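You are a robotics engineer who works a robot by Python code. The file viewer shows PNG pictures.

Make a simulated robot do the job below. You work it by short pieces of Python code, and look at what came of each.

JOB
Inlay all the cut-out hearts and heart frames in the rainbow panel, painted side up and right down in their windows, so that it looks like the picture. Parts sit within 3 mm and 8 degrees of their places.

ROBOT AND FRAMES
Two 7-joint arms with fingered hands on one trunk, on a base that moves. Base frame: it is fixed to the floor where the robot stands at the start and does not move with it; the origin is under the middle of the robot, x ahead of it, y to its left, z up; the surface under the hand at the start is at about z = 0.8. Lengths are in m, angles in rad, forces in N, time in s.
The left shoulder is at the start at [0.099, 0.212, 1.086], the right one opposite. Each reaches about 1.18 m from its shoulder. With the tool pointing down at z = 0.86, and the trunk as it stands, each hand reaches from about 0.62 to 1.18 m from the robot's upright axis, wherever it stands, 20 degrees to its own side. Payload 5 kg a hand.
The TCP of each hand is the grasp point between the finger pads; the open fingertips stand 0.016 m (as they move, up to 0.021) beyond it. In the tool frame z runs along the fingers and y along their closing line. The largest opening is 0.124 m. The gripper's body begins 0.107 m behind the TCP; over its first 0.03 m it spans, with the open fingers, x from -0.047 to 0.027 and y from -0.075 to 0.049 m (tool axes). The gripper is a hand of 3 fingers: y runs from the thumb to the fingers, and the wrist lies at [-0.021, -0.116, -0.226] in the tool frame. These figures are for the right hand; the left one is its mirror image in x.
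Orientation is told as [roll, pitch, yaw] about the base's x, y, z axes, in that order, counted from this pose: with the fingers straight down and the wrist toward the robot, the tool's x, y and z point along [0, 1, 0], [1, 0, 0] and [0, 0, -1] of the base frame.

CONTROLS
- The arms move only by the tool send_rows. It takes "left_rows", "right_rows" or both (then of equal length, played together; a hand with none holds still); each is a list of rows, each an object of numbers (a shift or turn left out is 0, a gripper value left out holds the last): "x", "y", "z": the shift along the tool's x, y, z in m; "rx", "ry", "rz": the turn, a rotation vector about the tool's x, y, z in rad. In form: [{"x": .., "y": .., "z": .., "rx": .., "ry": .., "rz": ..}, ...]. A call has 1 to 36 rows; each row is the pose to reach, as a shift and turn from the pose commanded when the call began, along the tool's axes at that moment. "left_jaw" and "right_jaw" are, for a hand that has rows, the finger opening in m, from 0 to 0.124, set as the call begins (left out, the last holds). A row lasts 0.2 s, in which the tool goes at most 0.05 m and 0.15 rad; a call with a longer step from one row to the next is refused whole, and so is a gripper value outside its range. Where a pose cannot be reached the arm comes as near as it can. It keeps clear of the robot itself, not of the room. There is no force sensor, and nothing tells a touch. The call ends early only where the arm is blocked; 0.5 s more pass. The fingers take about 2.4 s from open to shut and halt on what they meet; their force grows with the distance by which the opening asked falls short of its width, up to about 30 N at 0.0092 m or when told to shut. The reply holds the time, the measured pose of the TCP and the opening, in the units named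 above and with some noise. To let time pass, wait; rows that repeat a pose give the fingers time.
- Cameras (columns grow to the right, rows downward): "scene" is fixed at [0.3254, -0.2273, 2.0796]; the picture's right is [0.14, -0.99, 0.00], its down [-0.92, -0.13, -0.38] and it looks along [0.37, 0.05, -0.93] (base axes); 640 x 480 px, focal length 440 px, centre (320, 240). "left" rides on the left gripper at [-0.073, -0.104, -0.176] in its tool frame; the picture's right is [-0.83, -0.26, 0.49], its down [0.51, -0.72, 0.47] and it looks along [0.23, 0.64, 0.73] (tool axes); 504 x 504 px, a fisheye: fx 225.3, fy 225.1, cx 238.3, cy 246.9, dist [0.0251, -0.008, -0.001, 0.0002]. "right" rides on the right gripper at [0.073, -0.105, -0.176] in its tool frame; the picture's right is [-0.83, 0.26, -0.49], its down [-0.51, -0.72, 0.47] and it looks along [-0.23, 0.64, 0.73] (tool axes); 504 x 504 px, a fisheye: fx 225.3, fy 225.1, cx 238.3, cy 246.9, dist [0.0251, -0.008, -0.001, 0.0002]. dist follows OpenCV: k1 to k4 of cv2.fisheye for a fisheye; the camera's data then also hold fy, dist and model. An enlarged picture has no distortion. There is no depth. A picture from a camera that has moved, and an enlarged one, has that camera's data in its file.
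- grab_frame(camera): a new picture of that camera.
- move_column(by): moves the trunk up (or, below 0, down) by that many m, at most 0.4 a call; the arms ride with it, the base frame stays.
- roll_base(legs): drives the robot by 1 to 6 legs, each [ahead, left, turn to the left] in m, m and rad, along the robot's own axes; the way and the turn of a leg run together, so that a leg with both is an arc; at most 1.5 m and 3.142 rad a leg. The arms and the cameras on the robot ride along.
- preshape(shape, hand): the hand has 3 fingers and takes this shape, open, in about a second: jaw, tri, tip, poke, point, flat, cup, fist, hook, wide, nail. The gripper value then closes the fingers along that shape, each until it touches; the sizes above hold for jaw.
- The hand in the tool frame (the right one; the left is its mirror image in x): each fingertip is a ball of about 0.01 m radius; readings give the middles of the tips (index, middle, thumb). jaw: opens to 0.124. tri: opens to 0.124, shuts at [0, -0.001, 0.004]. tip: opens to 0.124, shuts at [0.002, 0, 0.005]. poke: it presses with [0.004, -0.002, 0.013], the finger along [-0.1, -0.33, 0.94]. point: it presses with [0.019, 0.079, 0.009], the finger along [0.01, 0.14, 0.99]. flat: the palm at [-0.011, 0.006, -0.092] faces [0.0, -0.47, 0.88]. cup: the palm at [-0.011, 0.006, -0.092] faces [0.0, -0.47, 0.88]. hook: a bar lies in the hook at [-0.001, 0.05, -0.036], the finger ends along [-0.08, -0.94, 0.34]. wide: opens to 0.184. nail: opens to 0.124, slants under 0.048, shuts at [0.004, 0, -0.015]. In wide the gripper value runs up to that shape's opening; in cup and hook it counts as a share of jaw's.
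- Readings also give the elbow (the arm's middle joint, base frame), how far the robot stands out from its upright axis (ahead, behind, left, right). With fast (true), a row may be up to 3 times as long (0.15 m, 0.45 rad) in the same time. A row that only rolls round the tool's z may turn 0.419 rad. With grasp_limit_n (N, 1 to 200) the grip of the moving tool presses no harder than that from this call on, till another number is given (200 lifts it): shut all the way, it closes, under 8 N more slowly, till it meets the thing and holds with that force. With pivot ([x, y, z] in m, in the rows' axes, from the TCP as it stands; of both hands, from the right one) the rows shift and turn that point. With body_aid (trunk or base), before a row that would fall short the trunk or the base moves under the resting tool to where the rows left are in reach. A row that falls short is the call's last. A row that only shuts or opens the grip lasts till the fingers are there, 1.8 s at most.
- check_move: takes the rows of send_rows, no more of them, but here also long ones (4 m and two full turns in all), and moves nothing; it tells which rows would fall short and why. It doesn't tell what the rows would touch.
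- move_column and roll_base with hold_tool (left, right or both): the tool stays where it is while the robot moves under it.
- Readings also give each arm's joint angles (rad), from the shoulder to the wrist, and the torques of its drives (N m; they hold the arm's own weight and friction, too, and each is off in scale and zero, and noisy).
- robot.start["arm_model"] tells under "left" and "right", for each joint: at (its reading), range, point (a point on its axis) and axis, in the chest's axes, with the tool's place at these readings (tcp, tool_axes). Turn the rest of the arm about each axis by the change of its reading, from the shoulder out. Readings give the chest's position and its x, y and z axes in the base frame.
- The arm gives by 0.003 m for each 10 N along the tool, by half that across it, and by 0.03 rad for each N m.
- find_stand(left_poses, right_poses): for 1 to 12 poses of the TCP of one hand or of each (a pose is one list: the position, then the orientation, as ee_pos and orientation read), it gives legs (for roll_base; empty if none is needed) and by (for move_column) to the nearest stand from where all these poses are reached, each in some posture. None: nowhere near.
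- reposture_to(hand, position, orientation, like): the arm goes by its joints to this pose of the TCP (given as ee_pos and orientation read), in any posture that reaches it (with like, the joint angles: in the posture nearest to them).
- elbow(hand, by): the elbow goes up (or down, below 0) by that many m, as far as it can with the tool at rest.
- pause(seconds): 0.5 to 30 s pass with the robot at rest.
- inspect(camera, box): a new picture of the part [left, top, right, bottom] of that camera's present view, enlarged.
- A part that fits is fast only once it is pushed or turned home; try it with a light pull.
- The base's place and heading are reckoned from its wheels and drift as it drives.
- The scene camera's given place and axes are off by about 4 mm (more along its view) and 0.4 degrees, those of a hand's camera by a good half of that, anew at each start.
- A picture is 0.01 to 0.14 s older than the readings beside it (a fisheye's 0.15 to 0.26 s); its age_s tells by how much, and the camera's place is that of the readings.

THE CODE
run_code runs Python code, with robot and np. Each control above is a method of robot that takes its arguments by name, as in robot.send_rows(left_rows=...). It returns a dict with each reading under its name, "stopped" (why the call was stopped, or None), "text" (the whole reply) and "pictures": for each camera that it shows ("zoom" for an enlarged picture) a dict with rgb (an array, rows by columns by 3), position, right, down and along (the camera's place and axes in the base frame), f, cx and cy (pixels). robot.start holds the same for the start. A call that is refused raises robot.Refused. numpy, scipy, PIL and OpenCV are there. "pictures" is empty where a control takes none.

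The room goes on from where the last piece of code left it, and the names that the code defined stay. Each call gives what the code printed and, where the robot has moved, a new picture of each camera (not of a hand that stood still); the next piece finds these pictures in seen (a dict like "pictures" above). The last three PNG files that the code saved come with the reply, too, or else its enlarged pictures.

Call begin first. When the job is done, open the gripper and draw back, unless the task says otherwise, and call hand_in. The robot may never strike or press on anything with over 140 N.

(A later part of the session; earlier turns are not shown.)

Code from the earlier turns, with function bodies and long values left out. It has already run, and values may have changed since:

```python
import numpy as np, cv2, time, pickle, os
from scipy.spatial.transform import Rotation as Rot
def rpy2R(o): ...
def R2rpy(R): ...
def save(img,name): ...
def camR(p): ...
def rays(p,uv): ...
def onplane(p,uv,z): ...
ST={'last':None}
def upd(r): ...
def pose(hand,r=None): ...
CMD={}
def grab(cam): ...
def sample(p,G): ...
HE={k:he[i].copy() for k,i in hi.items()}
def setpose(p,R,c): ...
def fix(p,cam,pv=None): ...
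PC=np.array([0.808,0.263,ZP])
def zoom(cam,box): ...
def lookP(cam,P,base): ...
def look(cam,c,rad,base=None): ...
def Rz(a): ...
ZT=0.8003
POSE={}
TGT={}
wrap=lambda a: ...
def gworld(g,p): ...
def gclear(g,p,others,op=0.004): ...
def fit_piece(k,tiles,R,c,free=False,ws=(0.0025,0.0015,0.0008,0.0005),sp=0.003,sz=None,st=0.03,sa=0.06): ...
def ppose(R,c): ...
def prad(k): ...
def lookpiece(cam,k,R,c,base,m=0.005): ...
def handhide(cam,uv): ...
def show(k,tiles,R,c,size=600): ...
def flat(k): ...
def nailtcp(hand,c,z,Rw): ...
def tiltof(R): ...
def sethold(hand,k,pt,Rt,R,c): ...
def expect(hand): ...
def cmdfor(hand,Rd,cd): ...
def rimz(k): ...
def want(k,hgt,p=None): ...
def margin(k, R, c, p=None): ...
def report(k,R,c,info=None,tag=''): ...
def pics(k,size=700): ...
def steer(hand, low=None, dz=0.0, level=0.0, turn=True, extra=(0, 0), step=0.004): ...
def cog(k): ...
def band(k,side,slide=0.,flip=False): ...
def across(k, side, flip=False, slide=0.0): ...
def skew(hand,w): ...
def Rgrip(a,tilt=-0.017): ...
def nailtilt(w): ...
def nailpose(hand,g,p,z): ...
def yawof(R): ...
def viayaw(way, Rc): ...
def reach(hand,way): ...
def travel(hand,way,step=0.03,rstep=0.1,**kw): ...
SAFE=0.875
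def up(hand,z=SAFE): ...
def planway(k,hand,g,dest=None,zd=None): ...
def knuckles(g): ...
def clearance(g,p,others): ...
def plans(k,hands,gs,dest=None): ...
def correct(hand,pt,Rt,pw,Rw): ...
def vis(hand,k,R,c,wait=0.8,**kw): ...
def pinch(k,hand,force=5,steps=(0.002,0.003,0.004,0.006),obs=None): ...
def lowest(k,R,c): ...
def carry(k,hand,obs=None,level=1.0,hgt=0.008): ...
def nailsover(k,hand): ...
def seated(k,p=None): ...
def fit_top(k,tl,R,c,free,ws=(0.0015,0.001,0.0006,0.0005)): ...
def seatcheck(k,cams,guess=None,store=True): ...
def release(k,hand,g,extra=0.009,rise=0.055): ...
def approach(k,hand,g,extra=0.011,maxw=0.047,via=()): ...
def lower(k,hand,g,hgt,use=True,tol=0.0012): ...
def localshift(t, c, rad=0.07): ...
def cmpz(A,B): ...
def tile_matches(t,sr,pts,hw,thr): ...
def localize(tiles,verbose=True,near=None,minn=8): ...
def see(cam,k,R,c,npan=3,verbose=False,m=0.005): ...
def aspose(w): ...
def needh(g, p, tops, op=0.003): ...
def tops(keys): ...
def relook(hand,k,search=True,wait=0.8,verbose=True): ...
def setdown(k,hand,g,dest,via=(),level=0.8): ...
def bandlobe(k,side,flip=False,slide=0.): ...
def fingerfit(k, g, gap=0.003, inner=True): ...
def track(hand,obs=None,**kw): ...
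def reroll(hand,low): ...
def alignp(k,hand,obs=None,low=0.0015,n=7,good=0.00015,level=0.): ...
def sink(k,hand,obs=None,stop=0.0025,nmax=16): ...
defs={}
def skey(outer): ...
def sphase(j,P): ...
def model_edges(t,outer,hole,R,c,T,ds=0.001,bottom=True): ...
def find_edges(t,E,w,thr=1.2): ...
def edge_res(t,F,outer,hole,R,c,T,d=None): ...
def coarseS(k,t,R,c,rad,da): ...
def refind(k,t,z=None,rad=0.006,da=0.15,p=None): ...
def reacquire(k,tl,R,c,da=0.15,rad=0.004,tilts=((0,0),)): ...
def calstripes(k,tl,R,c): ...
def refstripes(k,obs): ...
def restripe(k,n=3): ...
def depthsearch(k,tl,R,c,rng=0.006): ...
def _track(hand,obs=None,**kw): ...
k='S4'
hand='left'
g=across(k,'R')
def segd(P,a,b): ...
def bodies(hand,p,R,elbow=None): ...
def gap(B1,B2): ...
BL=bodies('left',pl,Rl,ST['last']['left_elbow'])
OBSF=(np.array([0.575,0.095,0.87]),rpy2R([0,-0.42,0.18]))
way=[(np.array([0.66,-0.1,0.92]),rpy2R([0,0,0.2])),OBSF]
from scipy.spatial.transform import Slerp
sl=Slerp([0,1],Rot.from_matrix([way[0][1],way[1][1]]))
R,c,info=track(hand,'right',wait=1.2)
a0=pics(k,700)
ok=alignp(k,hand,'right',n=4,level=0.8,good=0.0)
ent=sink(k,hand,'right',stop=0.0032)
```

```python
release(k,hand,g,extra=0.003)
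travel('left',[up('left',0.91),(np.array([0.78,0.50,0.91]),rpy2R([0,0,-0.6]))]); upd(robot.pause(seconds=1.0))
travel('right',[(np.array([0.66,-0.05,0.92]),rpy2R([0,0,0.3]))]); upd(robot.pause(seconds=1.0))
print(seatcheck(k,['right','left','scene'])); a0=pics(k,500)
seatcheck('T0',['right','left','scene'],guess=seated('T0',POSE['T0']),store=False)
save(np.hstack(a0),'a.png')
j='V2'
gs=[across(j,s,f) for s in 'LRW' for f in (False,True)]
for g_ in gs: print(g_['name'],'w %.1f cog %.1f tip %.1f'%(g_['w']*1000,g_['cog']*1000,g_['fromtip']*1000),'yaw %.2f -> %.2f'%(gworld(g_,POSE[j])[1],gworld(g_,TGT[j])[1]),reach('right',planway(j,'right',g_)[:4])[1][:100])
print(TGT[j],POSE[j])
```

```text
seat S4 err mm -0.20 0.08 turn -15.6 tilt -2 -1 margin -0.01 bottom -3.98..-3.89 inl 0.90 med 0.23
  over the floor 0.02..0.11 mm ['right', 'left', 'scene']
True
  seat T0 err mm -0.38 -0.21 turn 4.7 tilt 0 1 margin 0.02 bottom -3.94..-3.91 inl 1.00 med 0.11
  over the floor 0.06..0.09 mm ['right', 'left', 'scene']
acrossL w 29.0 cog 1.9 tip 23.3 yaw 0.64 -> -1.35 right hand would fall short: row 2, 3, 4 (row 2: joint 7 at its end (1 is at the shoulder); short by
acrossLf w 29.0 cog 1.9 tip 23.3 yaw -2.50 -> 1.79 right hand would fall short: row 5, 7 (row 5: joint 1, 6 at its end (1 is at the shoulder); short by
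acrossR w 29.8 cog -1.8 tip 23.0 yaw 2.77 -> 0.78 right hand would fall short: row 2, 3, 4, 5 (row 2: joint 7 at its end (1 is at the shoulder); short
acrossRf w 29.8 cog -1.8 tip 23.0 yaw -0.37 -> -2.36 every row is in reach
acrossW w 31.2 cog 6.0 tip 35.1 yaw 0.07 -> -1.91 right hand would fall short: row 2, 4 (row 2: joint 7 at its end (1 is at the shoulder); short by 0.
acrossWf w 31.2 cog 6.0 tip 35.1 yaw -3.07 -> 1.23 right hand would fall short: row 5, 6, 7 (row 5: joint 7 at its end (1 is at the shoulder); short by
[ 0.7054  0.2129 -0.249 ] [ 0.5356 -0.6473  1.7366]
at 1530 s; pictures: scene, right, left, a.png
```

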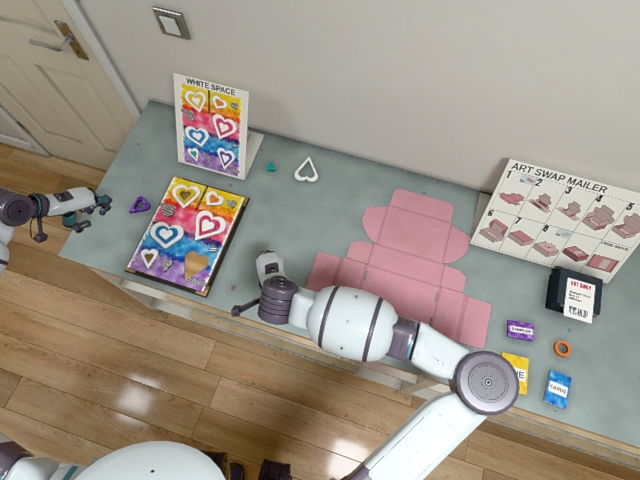

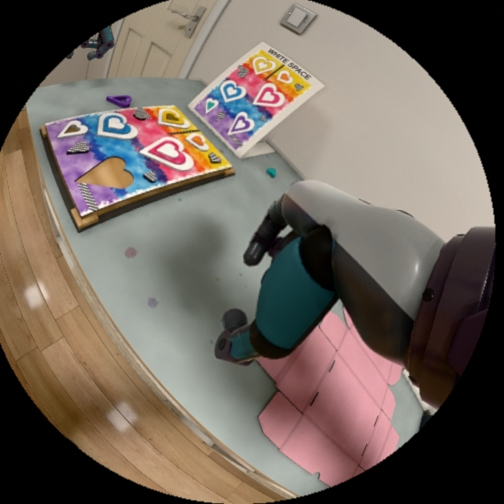

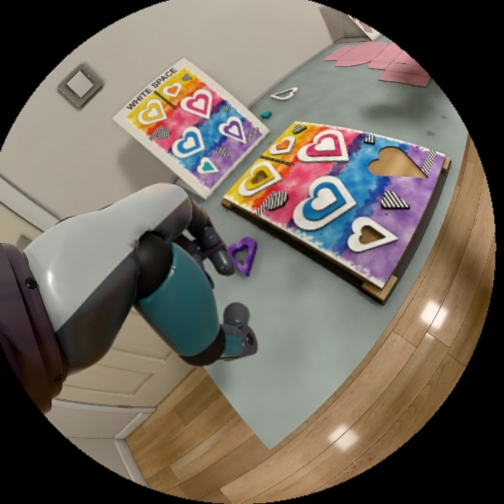

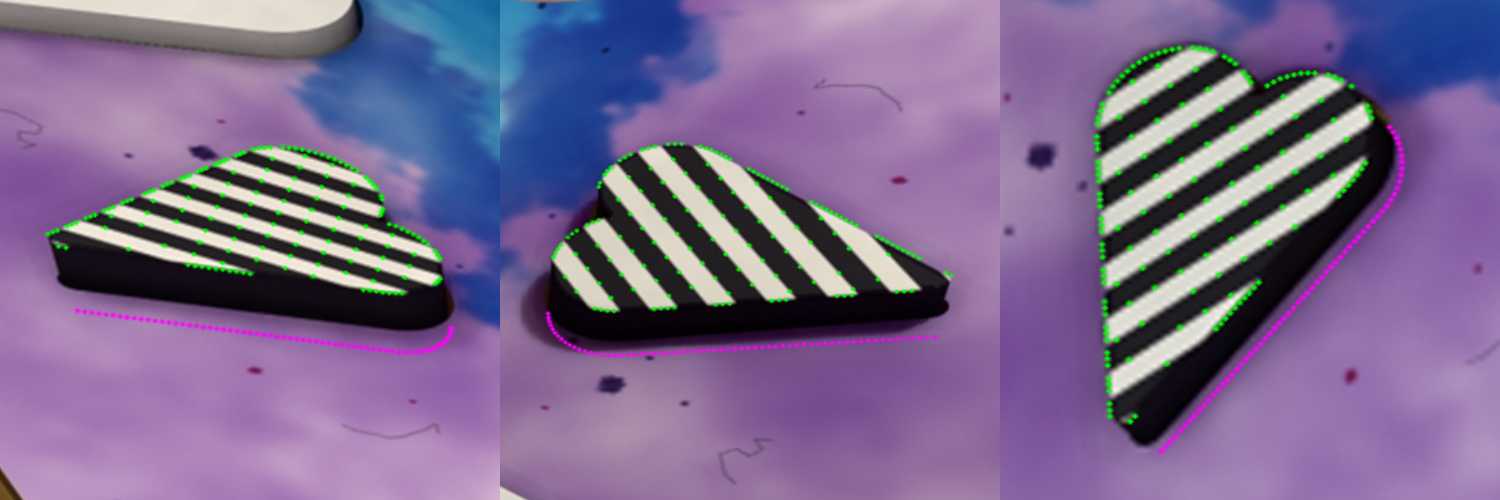

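```python
k='V2';hand='right';g=across(k,'R',True); ST['goodinl']={}
dest=np.array([0.70,-0.01,POSE[k][2]-0.55])
plans(k,['right'],[g],dest=dest)
info=approach(k,hand,g,extra=0.007,via=[(np.array([0.62,-0.4,0.90]),rpy2R([0,0,-0.2]))])
save(np.hstack(pics(k,800)),'a.png')
```

```text
V2 right acrossRf w 30 cog -2 tip 23 yaw -0.37 -> -0.92 pick 728 V0 place 43 B0 OK
  height fix -1.02
  seen V2 [ 0.5354 -0.6474  1.7364] moved [-0.1603 -0.1112 -0.1775] inl 0.59 med 0.32 loc None
at 1538 s; pictures: scene, right, a.png
```

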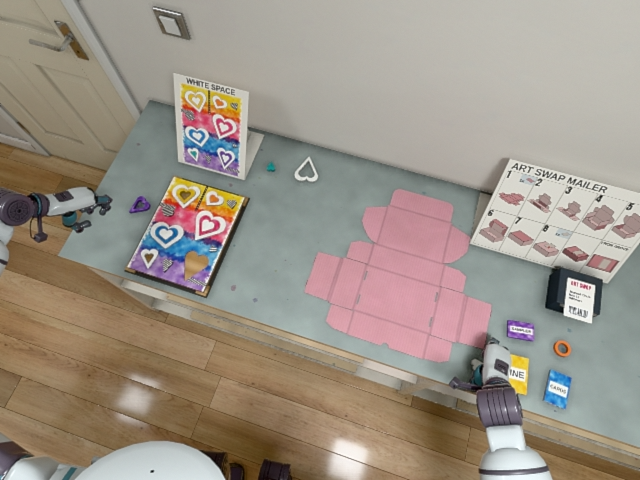

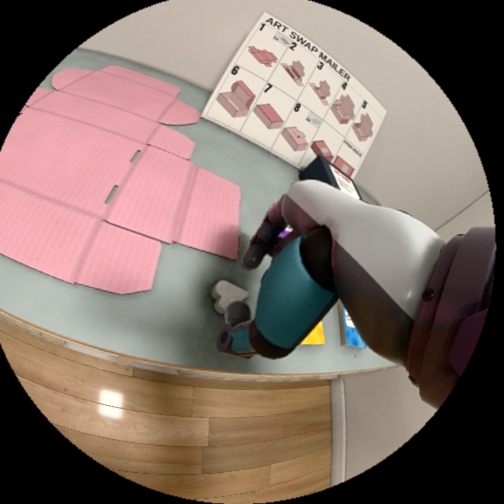

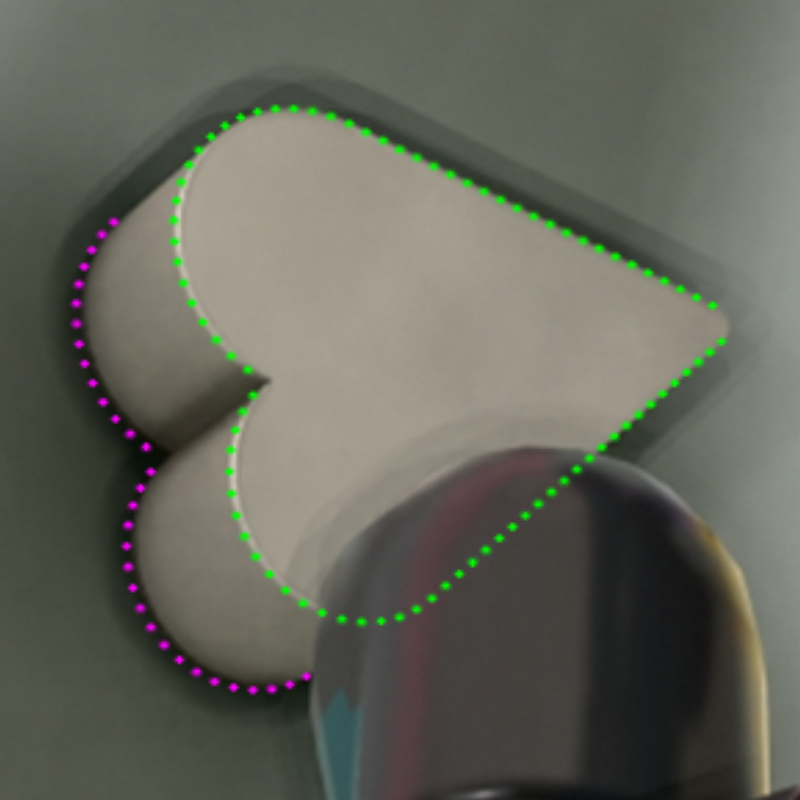

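```python
lower(k,hand,g,0.008,tol=0.0009)
a0=pics(k,600)
ims=pinch(k,hand,force=4,steps=(0.003,0.004,0.006))
save(np.hstack(a0+ims),'a.png')
```

```text
at 20.9 nails off [-1.1335  0.3927 -0.7981] part moved [ 0.4809 -0.8486  1.6297] inl 0.67 grip 0.037
  at 20.9 nails off [ 0.1612 -0.3155  0.098 ] part moved [0.593  0.2454 2.0647] inl 0.65 grip 0.037
  at 8.0 nails off [0.1953 0.319  0.8856] part moved [ 1.2427 -1.0166  0.8034] inl 0.64 grip 0.037
  at 8.0 nails off [ 0.244   0.3994 -0.0275] part moved [ 1.1205 -0.5849  2.6806] inl 0.64 grip 0.037
  height fix -1.51
  seen V2 [ 0.5338 -0.6488  1.7457] moved [-1.635  -1.4008  9.2933] inl 0.54 med 0.47 loc None
  grip 0.0231 [[0.0045, 0.0209, -0.0142], [-0.0128, -0.0043, -0.0653], [0.0025, -0.0238, -0.0167]]
  lift: nails 11.4 bottom 0.3..2.2 tilt(tool x,y) [0.041 0.011] in hand [-1.7  3.4 -9. ] inl 0.62 grip 0.0231
  lift: nails 14.8 bottom 3.6..5.4 tilt(tool x,y) [0.037 0.01 ] in hand [-1.7  3.5 -8.8] inl 0.62 grip 0.0231
  lift: nails 22.2 bottom 10.9..12.8 tilt(tool x,y) [0.044 0.018] in hand [-1.7  3.4 -8.9] inl 0.62 grip 0.0231
at 1550 s; pictures: scene, right, a.png
```

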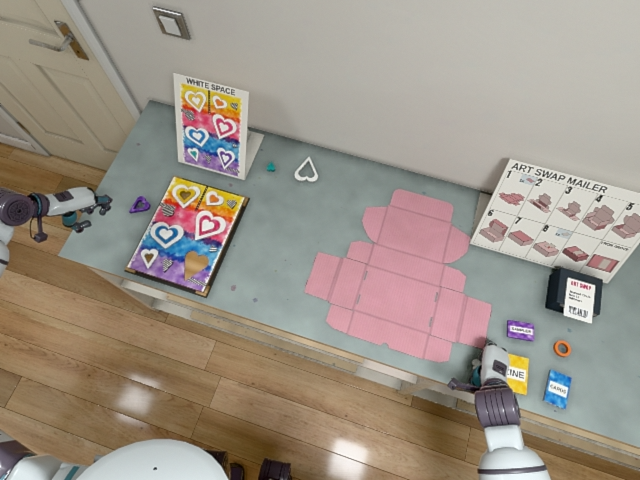

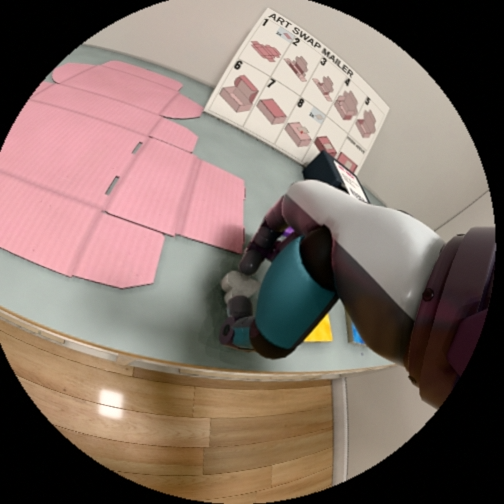

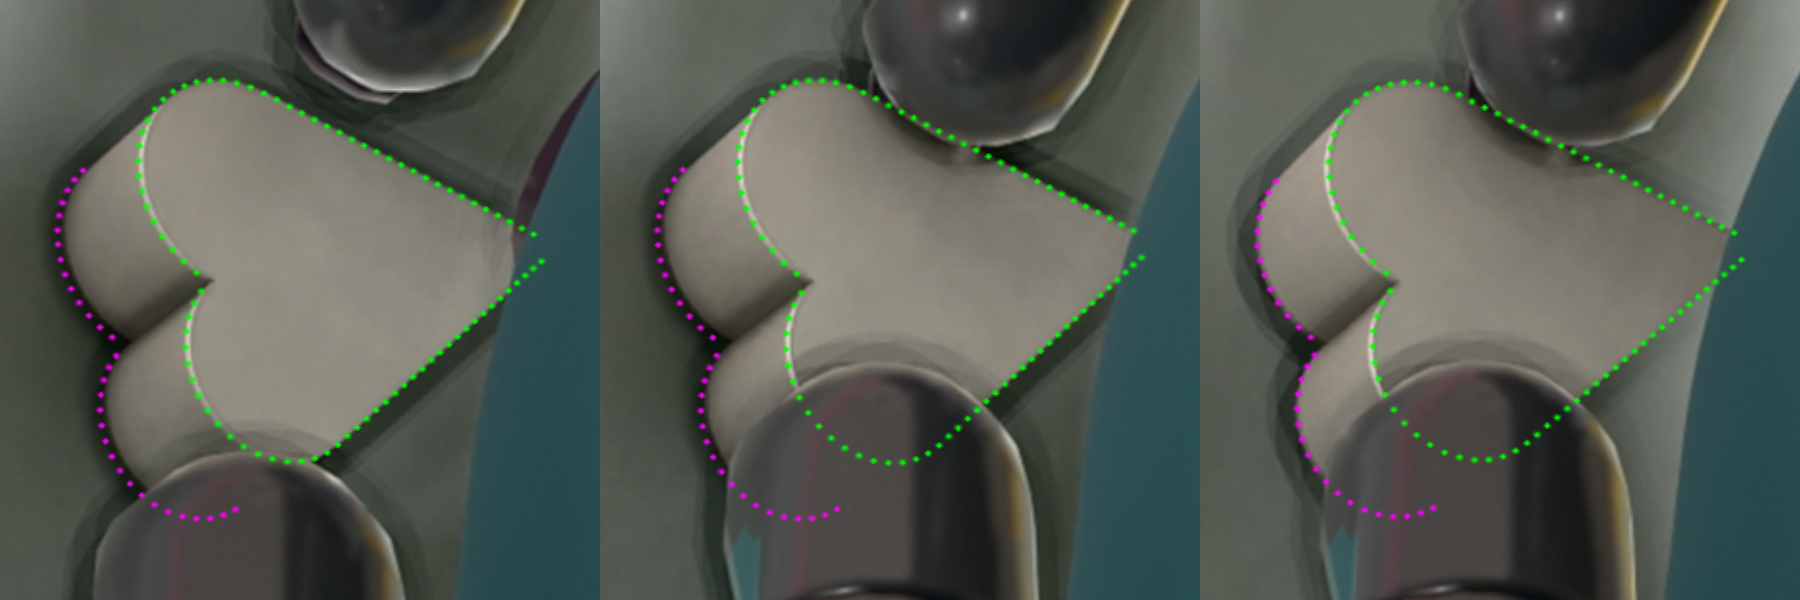

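```python
info=setdown(k,hand,g,dest,via=[(np.array([0.64,-0.5,0.875]),rpy2R([0,0,-0.4]))])
save(np.hstack(pics(k,600)),'a.png')
travel('right',[up('right',0.90)])
def pl6(p,R): return [float(v) for v in np.r_[p,R2rpy(R)]]
print('V0',POSE['V0'],TGT['V0'],'T1',POSE['T1'],TGT['T1'],'Y2',POSE['Y2'],TGT['Y2'],'V1',POSE['V1'])
for j,gs in [('V0',[band('V0',s,flip=f) for s in 'LR' for f in (False,True)]),('T1',[across('T1',s,f) for s in 'LRW' for f in (False,True)]),('Y2',[across('Y2',s,f) for s in 'LRW' for f in (False,True)])]:
    for g_ in gs:
        out=[]
        for h_ in ('right','left'):
            if j=='Y2' and h_=='right': continue
            r=robot.find_stand(**{h_+'_poses':[pl6(*nailpose(h_,g_,POSE[j],z)) for z in (ZT,SAFE)]}); out.append((h_,r['text'].split('\n')[0][:110]))
        print(j,g_['name'],'w %.0f'%(g_['w']*1000),('cog %.0f tip %.0f'%(g_['cog']*1000,g_['fromtip']*1000) if 'cog' in g_ else ''),'yaw %.2f -> %.2f'%(gworld(g_,POSE[j])[1],gworld(g_,TGT[j])[1]),out)
```

```text
over spot: bottom 5.3..9.4 nails 16.7 inl 0.68
  height fix -0.46
  seen V2 [ 0.7    -0.0086  1.1729] moved [-0.403  -0.1807 -4.2245] inl 0.56 med 0.25 loc None
V0 [ 1.0954 -0.0772 -3.1044] [ 0.7054  0.2129 -0.249 ] T1 [1.0907 0.0448 3.2399] [0.7094 0.3511 0.2123] Y2 [ 1.2149  0.3923 -1.6426] [0.9338 0.2961 0.0906] V1 [ 0.8841  0.4423 -0.7052]
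V0 bandL w 7  yaw 2.08 -> -1.35 [('right', 'legs: [[0.3, 0.0, 0.0], [0.0, 0.0, 0.262]]'), ('left', 'legs: [[0.3, 0.0, 0.0], [0.0, 0.0, -0.524]]')]
V0 bandLf w 7  yaw -1.06 -> 1.79 [('right', 'legs: [[0.225, 0.0, 0.0]]'), ('left', 'legs: [[0.225, -0.075, 0.0]]')]
V0 bandR w 8  yaw -2.07 -> 0.78 [('right', 'legs: [[0.3, 0.15, 0.0]]'), ('left', 'legs: [[0.3, 0.0, 0.0], [0.0, 0.0, -0.262]]')]
V0 bandRf w 8  yaw 1.07 -> -2.36 [('right', 'legs: [[0.225, 0.0, 0.0]]'), ('left', 'legs: [[0.225, -0.15, 0.0]]')]
T1 acrossL w 26 cog 1 tip 20 yaw 2.15 -> -0.88 [('right', 'legs: [[0.3, 0.0, 0.0], [0.0, 0.0, 0.262]]'), ('left', 'legs: [[0.3, 0.0, 0.0], [0.0, 0.0, -0.262]]')]
T1 acrossLf w 26 cog 1 tip 20 yaw -0.99 -> 2.27 [('right', 'legs: [[0.225, 0.075, 0.0]]'), ('left', 'legs: [[0.225, 0.0, 0.0]]')]
T1 acrossR w 27 cog -2 tip 20 yaw -2.02 -> 1.24 [('right', 'legs: [[0.3, 0.15, 0.0]]'), ('left', 'legs: [[0.3, 0.0, 0.0]]')]
T1 acrossRf w 27 cog -2 tip 20 yaw 1.12 -> -1.90 [('right', 'legs: [[0.225, 0.075, 0.0]]'), ('left', 'legs: [[0.15, -0.075, 0.0], [0.0, 0.0, -0.262]]')]
T1 acrossW w 28 cog 5 tip 32 yaw 1.55 -> -1.48 [('right', 'legs: [[0.3, 0.0, 0.0]]'), ('left', 'legs: [[0.225, -0.15, 0.0]]')]
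T1 acrossWf w 28 cog 5 tip 32 yaw -1.59 -> 1.66 [('right', 'legs: [[0.3, 0.075, 0.0]]'), ('left', 'legs: [[0.3, 0.0, 0.0]]')]
Y2 acrossL w 31 cog -4 tip 11 yaw -2.45 -> -0.71 [('left', 'legs: [[0.375, 0.375, 0.0], [0.0, 0.0, -0.524]]')]
Y2 acrossLf w 31 cog -4 tip 11 yaw 0.70 -> 2.43 [('left', 'legs: [[0.3, 0.0, 0.0]]')]
Y2 acrossR w 32 cog 2 tip 12 yaw -0.78 -> 0.95 [('left', 'legs: [[0.3, 0.15, 0.0]]')]
Y2 acrossRf w 32 cog 2 tip 12 yaw 2.36 -> -2.19 [('left', 'legs: [[0.375, 0.375, 0.0], [0.0, 0.0, -0.524]]')]
Y2 acrossW w 36 cog 3 tip 30 yaw 3.06 -> -1.49 [('left', 'legs: [[0.375, 0.375, 0.0], [0.0, 0.0, -1.047]]')]
Y2 acrossWf w 36 cog 3 tip 30 yaw -0.08 -> 1.66 [('left', 'legs: [[0.3, 0.0, 0.0]]')]
at 1565 s; pictures: scene, right, a.png
```

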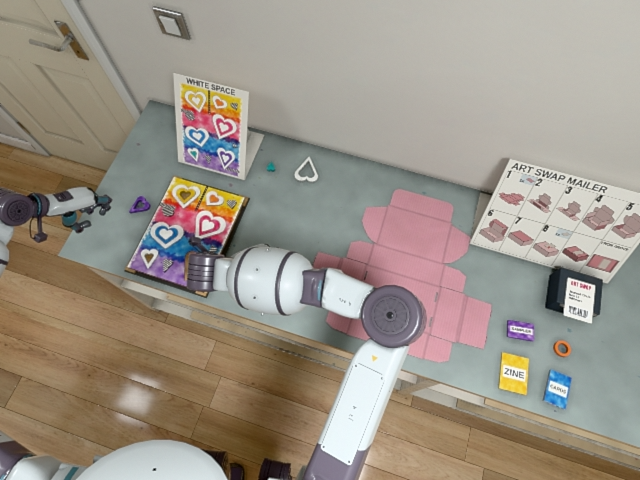

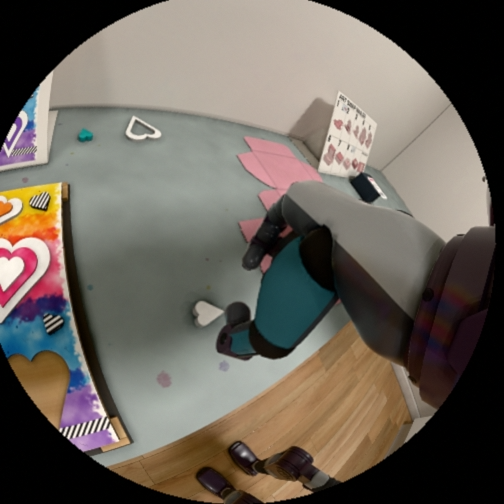

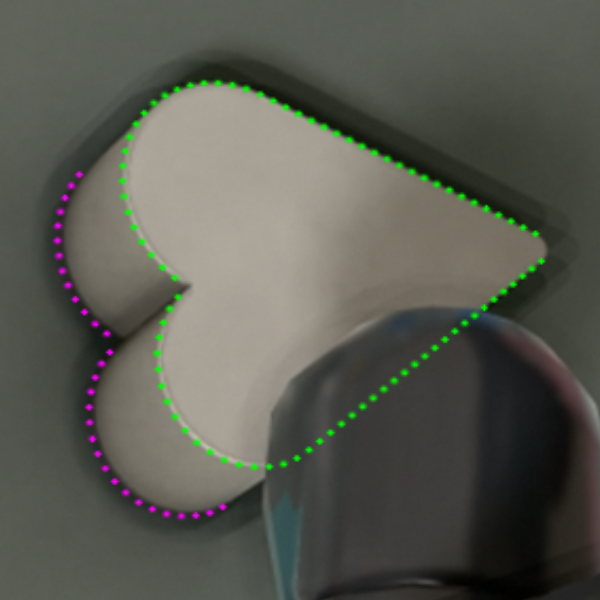

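```python
travel('right',[(np.array([0.67,-0.02,0.92]),rpy2R([0,0,0.5]))])
travel('left',[(np.array([0.68,0.52,0.92]),rpy2R([0,0,-0.6]))])
r=upd(robot.pause(seconds=1.0)); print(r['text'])
b=fix(grab('scene'),'scene')
for uv in [(60,255),(305,340),(540,420),(150,100),(420,172),(635,232)]: print(uv,onplane(b,np.array(uv,float),ZT))
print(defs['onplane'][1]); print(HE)
save(zoom('scene',[130,250,470,480])['rgb'],'a.png')
```

```text
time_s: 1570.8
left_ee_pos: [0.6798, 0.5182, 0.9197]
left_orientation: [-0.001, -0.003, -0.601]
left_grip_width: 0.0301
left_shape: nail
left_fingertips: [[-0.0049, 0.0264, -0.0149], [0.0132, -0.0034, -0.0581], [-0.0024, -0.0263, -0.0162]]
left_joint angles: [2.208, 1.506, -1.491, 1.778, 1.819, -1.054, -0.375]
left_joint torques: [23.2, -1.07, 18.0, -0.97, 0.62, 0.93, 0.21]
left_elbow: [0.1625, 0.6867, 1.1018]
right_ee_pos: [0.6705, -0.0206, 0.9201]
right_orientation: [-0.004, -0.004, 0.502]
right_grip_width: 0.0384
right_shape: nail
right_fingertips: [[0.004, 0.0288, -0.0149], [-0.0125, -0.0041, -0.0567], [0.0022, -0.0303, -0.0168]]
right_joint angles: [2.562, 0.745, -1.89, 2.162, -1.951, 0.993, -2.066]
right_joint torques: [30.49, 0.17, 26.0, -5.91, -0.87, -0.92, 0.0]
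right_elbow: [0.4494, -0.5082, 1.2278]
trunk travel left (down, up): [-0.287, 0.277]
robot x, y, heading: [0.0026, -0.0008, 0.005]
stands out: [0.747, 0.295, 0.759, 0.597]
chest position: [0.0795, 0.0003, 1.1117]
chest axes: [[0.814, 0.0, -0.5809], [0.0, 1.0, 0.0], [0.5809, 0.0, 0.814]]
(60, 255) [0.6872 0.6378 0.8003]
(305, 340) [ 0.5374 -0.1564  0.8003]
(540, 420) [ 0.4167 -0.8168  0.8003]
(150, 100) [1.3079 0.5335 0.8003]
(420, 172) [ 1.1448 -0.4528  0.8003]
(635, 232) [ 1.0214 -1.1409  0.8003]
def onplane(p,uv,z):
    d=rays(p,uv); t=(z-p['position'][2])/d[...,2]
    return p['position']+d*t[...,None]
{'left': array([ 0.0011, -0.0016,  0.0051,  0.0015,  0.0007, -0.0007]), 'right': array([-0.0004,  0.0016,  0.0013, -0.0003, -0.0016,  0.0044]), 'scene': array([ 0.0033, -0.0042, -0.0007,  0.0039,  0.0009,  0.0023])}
at 1571 s; pictures: scene, right, left, a.png
```

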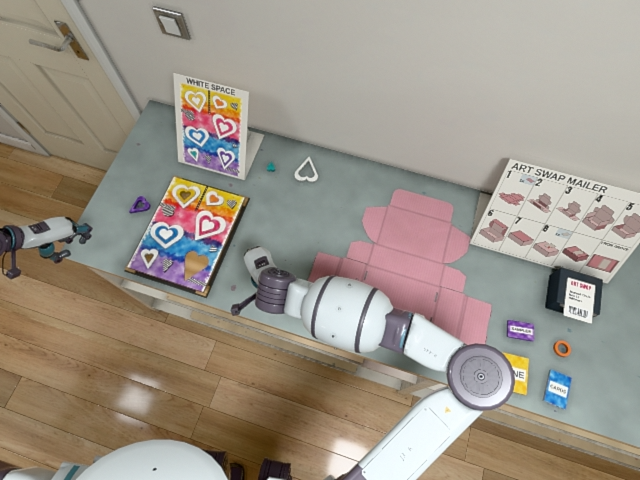

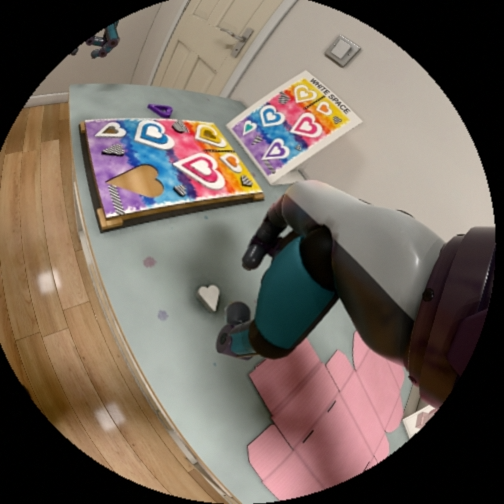

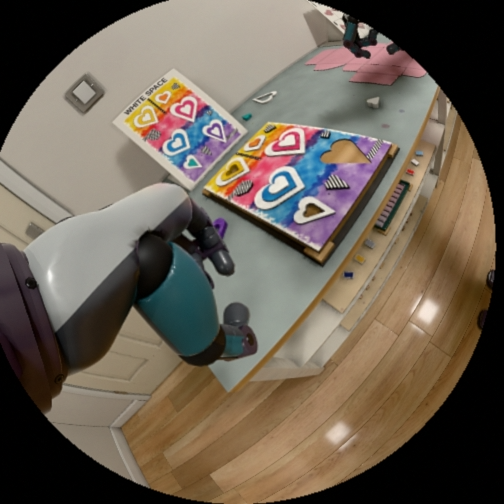

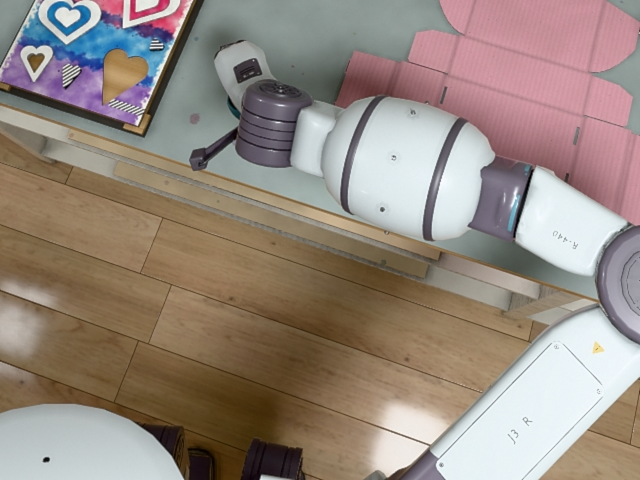

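```python
pre={}
for cam in ('right','left'):
    t,b=see(cam,'P0',*seated('P0',POSE['P0'])); pre[cam]=t['loc']['x']; print(cam,t['loc']['x']*1000,t['loc']['n'])
r=upd(robot.roll_base(legs=[[0.25,0,0]])); print(r['text']); CMD.clear()
r=upd(robot.pause(seconds=1.5)); print(r['robot x, y, heading'])
ims=[]
for cam in ('right','left'):
    b=fix(grab(cam),cam)
    for j in ('P0','B0'):
        R,c=seated(j,POSE[j]); t=fix(lookpiece(cam,j,R,c,b,0.025),cam); R2,c2=refind(j,t,z=c[2],rad=0.02,da=0.05); print(cam,j,(ppose(R2,c2)-POSE[j])*1000); ims+=show(j,[t],R2,c2,480)
save(np.hstack(ims),'a.png')
```

```text
right [ 1.1124 -0.719   1.5568  1.0899  1.4008  0.5552] 275
left [ 0.792   0.0657  0.6295  1.563  -0.483  -1.7513] 247
time_s: 1573.3
left_ee_pos: [0.9371, 0.5116, 0.9218]
left_orientation: [-0.002, -0.006, -0.607]
left_grip_width: 0.0301
left_shape: nail
left_fingertips: [[-0.0049, 0.0264, -0.0149], [0.0132, -0.0034, -0.0581], [-0.0024, -0.0263, -0.0162]]
left_joint angles: [2.206, 1.506, -1.491, 1.778, 1.819, -1.054, -0.375]
left_joint torques: [24.26, -1.15, 18.09, -0.95, 0.63, 1.03, 0.14]
left_elbow: [0.423, 0.6841, 1.1016]
right_ee_pos: [0.9235, -0.0274, 0.9195]
right_orientation: [-0.002, -0.003, 0.497]
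right_grip_width: 0.0384
right_shape: nail
right_fingertips: [[0.004, 0.0288, -0.0149], [-0.0125, -0.0041, -0.0567], [0.0022, -0.0303, -0.0168]]
right_joint angles: [2.562, 0.745, -1.89, 2.161, -1.95, 0.993, -2.066]
right_joint torques: [30.06, -1.45, 25.99, -6.37, -0.77, -0.99, -0.07]
right_elbow: [0.6997, -0.5161, 1.2251]
trunk travel left (down, up): [-0.289, 0.275]
robot x, y, heading: [0.2536, -0.0033, -0.013]
stands out: [0.746, 0.296, 0.759, 0.597]
chest position: [0.3337, -0.0021, 1.1107]
chest axes: [[0.8143, -0.0053, -0.5804], [0.0065, 1.0, 0.0], [0.5804, -0.0038, 0.8143]]
[0.2537, -0.0033, -0.013]
right P0 [ 1.6 -3.2  0. ]
right B0 [ 2.  -4.4  0. ]
left P0 [ 2.  -0.8  0. ]
left B0 [ 2.  -1.6  0. ]
at 1575 s; pictures: scene, right, left, a.png
```

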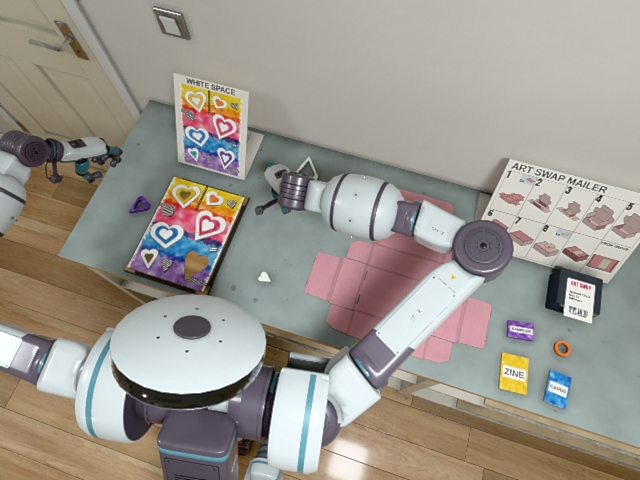

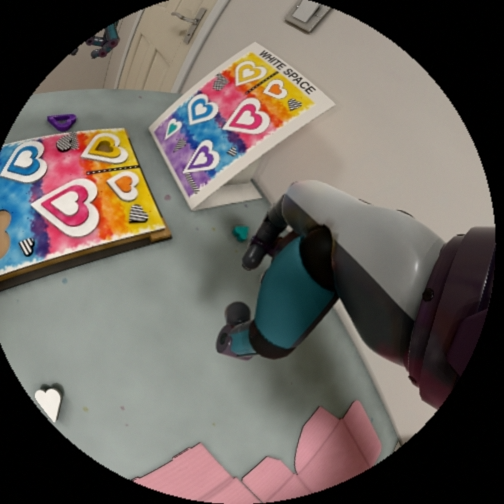

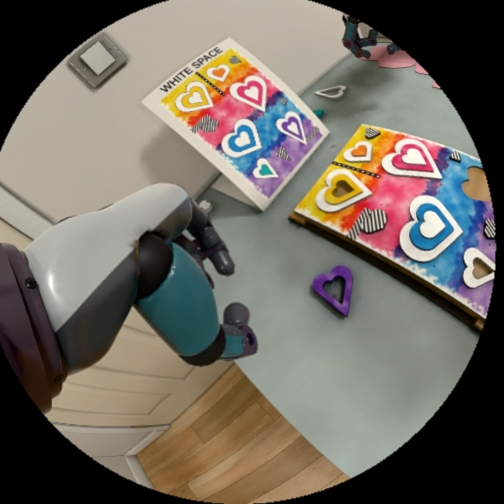

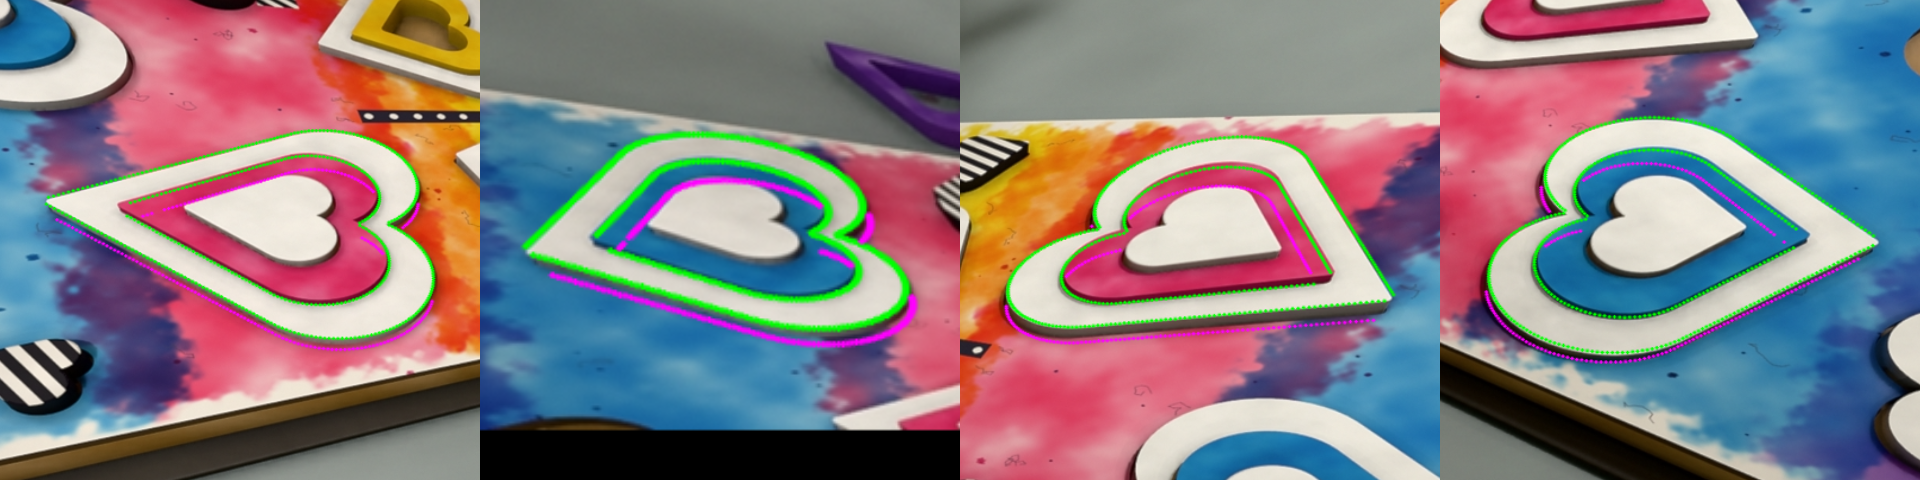

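```python
src=r'''
if '_pose0' not in globals(): _pose0,_fix0=pose,fix; DR=[np.eye(3),np.zeros(3)]
def pose(hand,r=None):
    p,R=_pose0(hand,r); return DR[0]@p+DR[1],DR[0]@R
def fix(p,cam,pv=None):
    if cam!='scene': p=setpose(p,DR[0]@camR(p),DR[0]@p['position']+DR[1])
    return _fix0(p,cam,pv)
def drift(pre=None,cams=('right','left'),n=2):
    for it in range(n):
        P=[];D=[];A=[]
        for cam in cams:
            t,b=see(cam,'P0',*seated('P0',POSE['P0'])); x=t['loc']['x']-(pre[cam] if pre else 0); print('  ',cam,np.round(x*1000,1),t['loc']['n'])
            P.append(b['position'][:2]); D.append(x[:2]); A.append(x[5])
        P,D=np.array(P),np.array(D); m=P.mean(0); Q=P-m
        a=((Q[:,0]*D[:,1]-Q[:,1]*D[:,0]).sum()/0.001**2+np.sum(A)/0.002**2)/((Q**2).sum()/0.001**2+len(A)/0.002**2)
        Rd=Rz(a); td=np.r_[m+D.mean(0),0]-Rd@np.r_[m,0]; DR[0]=Rd@DR[0]; DR[1]=Rd@DR[1]+td
    print('  drift at the panel mm',(DR[0]@PC+DR[1]-PC)*1000,'turn mrad',np.arctan2(DR[0][1,0],DR[0][0,0])*1000); CMD.clear()
'''
open('lib29.py','w').write(src); exec(src)
DR[1]=np.array([-0.002,0.002,0]); drift(pre,n=3)
b=fix(grab('right'),'right'); b2=fix(grab('left'),'left'); bs=fix(grab('scene'),'scene')
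t1=fix(zoom('right',[180,120,330,270]),'right'); t2=fix(zoom('left',[170,130,290,250]),'left'); t3=fix(zoom('scene',[130,60,350,225]),'scene')
save(np.hstack([t1['rgb'],t2['rgb'],cv2.resize(t3['rgb'],(672,504))]),'a.png')
```

```text
right [-0.9  0.6 -0.8  1.4 -0.6  0.1] 251
   left [-1.5 -1.8 -0.6 -1.3 -2.4 -0.2] 236
   right [ 0.2  1.2 -1.   1.9 -1.1  0.1] 251
   left [-0.  -1.2 -0.9 -2.1 -1.8 -0.2] 230
   right [ 0.1  1.2 -1.   1.9 -1.1  0.1] 251
   left [-0.1 -1.3 -0.7 -1.4 -1.9 -0.5] 229
  drift at the panel mm [-3.1356  1.3452 -0.    ] turn mrad 0.019319267357226548
at 1575 s; pictures: a.png
```

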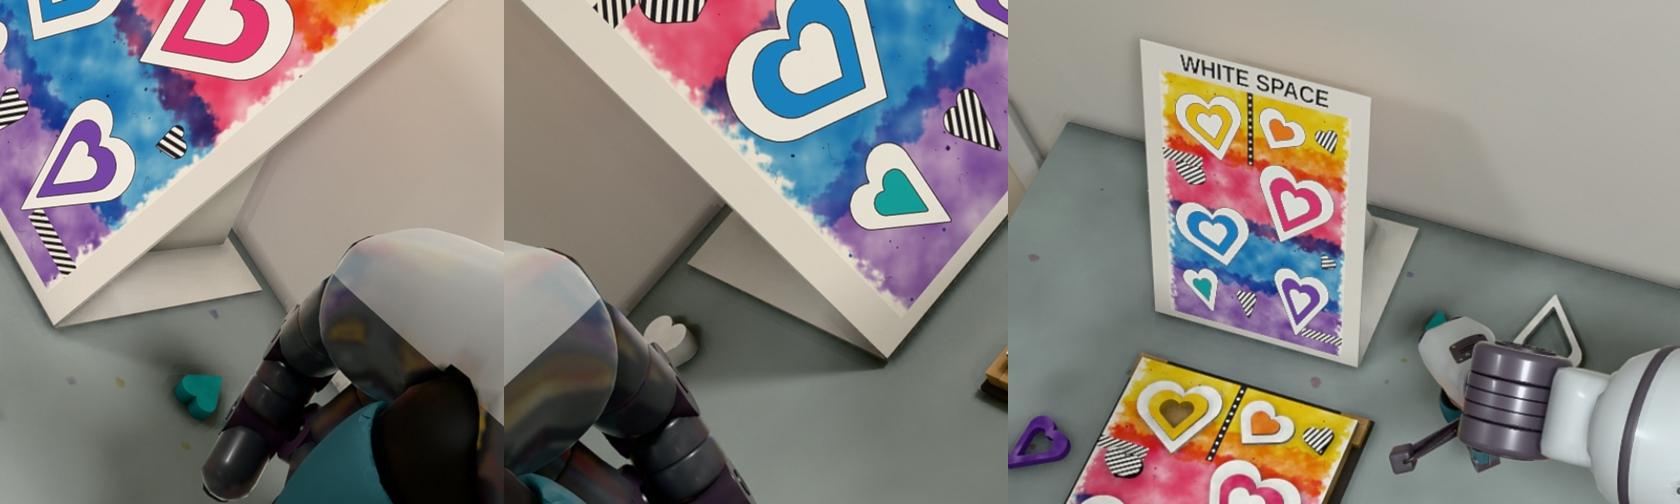

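```python
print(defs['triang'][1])
sc=t3['rgb'].shape[1]/672
def s3(u,v): return np.array([(u-1008)*sc,v*sc])
BR=onplane(t1,np.array([55.,326]),ZT); BL_=onplane(t2,np.array([886.-504,361]),ZT)
print('BR',BR,onplane(t3,s3(1357,366),ZT),'BL',BL_,onplane(t3,s3(1155,311),ZT))
BBR=onplane(t1,np.array([261.,290]),ZT+0.002); BBL=onplane(t2,np.array([688.-504,264]),ZT+0.002); print('base back',BBR,onplane(t3,s3(1417,229),ZT),BBL)
print('easel',onplane(t1,np.array([228.,240]),ZT+0.002),onplane(t1,np.array([135.,254]),ZT+0.002))
def tri(obs):
    A=np.zeros((3,3));B=np.zeros(3)
    for p,uv in obs:
        d=rays(p,np.array(uv,float)); M=np.eye(3)-np.outer(d,d); A+=M; B+=M@p['position']
    return np.linalg.solve(A,B)
TL=tri([(t3,s3(1141,39)),(b,(257,42)),(b2,(141,97))]); TR=tri([(t3,s3(1371,97)),(b,(335,103)),(b2,(222,37))]); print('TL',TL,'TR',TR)
print('table back edge',[onplane(t3,s3(*u),ZT) for u in [(1068,122),(1140,141),(1372,203),(1679,285)]],onplane(t1,np.array([232.,228]),ZT),onplane(t1,np.array([295.,308]),ZT),onplane(t2,np.array([718.-504,205]),ZT),onplane(t2,np.array([625.-504,300]),ZT))
```

```text
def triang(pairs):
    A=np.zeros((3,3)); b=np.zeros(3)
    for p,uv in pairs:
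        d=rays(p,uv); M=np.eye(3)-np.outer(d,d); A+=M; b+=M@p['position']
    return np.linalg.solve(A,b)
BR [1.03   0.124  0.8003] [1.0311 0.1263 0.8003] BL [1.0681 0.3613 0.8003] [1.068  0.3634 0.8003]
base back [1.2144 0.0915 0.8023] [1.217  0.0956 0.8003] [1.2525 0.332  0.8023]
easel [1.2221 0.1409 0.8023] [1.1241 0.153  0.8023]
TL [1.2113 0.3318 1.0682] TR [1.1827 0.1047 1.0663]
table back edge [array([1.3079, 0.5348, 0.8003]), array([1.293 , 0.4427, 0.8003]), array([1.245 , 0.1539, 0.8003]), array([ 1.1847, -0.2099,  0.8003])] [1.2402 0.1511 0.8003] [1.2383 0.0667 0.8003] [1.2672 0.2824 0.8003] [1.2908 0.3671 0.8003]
at 1575 s; pictures: none, as the robot has not moved
```

```python
travel('left',[(np.array([0.93,0.47,0.93]),rpy2R([0,0,-0.28]))],jaw=0.038); upd(robot.pause(seconds=1.5))
def handgrid(cam,hand,plane='yz'):
    p,R=pose(hand); b=fix(grab(cam),cam); t=fix(look(cam,p+R@[0,-0.02,-0.1],0.0,base=b) if False else lookP(cam,p+np.array([[0,y,z] for y in (-0.14,0.1) for z in (-0.24,0.02)]+[[x,0,-0.1] for x in (-0.1,0.1)])@R.T,b),cam)
    a=np.arange(-0.16,0.12,0.0003); z=np.arange(-0.26,0.03,0.0003); A,Z=np.meshgrid(a,z)
    G=(np.stack([0*A,A,Z],-1) if plane=='yz' else np.stack([A,0*A,Z],-1))@R.T+p; im=sample(t,G)[0].copy()
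    for v in np.arange(-0.16,0.121,0.02):
        u=int((v+0.16)/0.0003); cv2.line(im,(u,0),(u,im.shape[0]),(255,255,0) if abs(v)<1e-6 else (0,200,0),1); cv2.putText(im,'%d'%round(v*1000),(u+2,14),0,0.45,(255,0,0),1)
    for v in np.arange(-0.26,0.03,0.02):
        u=int((v+0.26)/0.0003); cv2.line(im,(0,u),(im.shape[1],u),(255,255,0) if abs(v)<1e-6 else (0,200,0),1); cv2.putText(im,'%d'%round(v*1000),(2,u+14),0,0.45,(255,0,0),1)
    return im
save(handgrid('right','left'),'a.png')
```

```text
Traceback (most recent call last):
  File "code144", line 11, in <module>
    save(handgrid('right','left'),'a.png')
         ~~~~~~~~^^^^^^^^^^^^^^^^
  File "code144", line 3, in handgrid
    p,R=pose(hand); b=fix(grab(cam),cam); t=fix(look(cam,p+R@[0,-0.02,-0.1],0.0,base=b) if False else lookP(cam,p+np.array([[0,y,z] for y in (-0.14,0.1) for z in (-0.24,0.02)]+[[x,0,-0.1] for x in (-0.1,0.1)])@R.T,b),cam)
                                            ~~~^^^^^^^^^^^^^^^^^^^^^^^^^^^^^^^^^^^^^^^^^^^^^^^^^^^^^^^^^^^^^^^^^^^^^^^^^^^^^^^^^^^^^^^^^^^^^^^^^^^^^^^^^^^^^^^^^^^^^^^^^^^^^^^^^^^^^^^^^^^^^^^^^^^^^^^^^^^^^^^^^^^^^^^^^^^^^^
TypeError: 'NoneType' object is not subscriptable
at 1577 s; pictures: scene, left
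```

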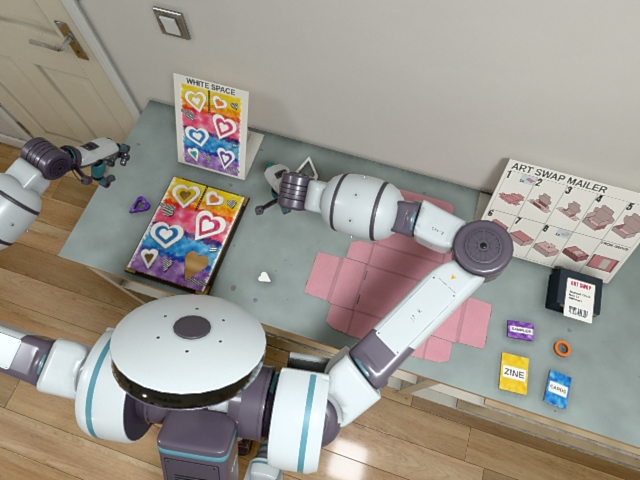

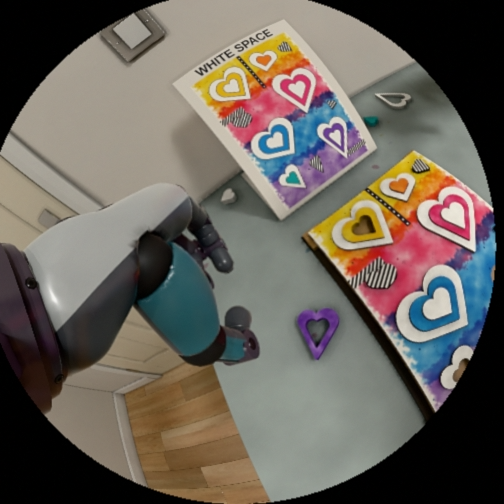

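```python
Rv=Rot.from_rotvec([0.55,0,0]).as_matrix()@rpy2R([0,0,0.5])
travel('right',[(np.array([0.93,0.0,0.90]),Rv)]); 
travel('left',[(np.array([0.93,0.47,0.86]),rpy2R([0,0,-0.28]))]); upd(robot.pause(seconds=1.2))
save(handgrid('right','left'),'a.png')
```

```text
at 1581 s; pictures: scene, right, left, a.png
```

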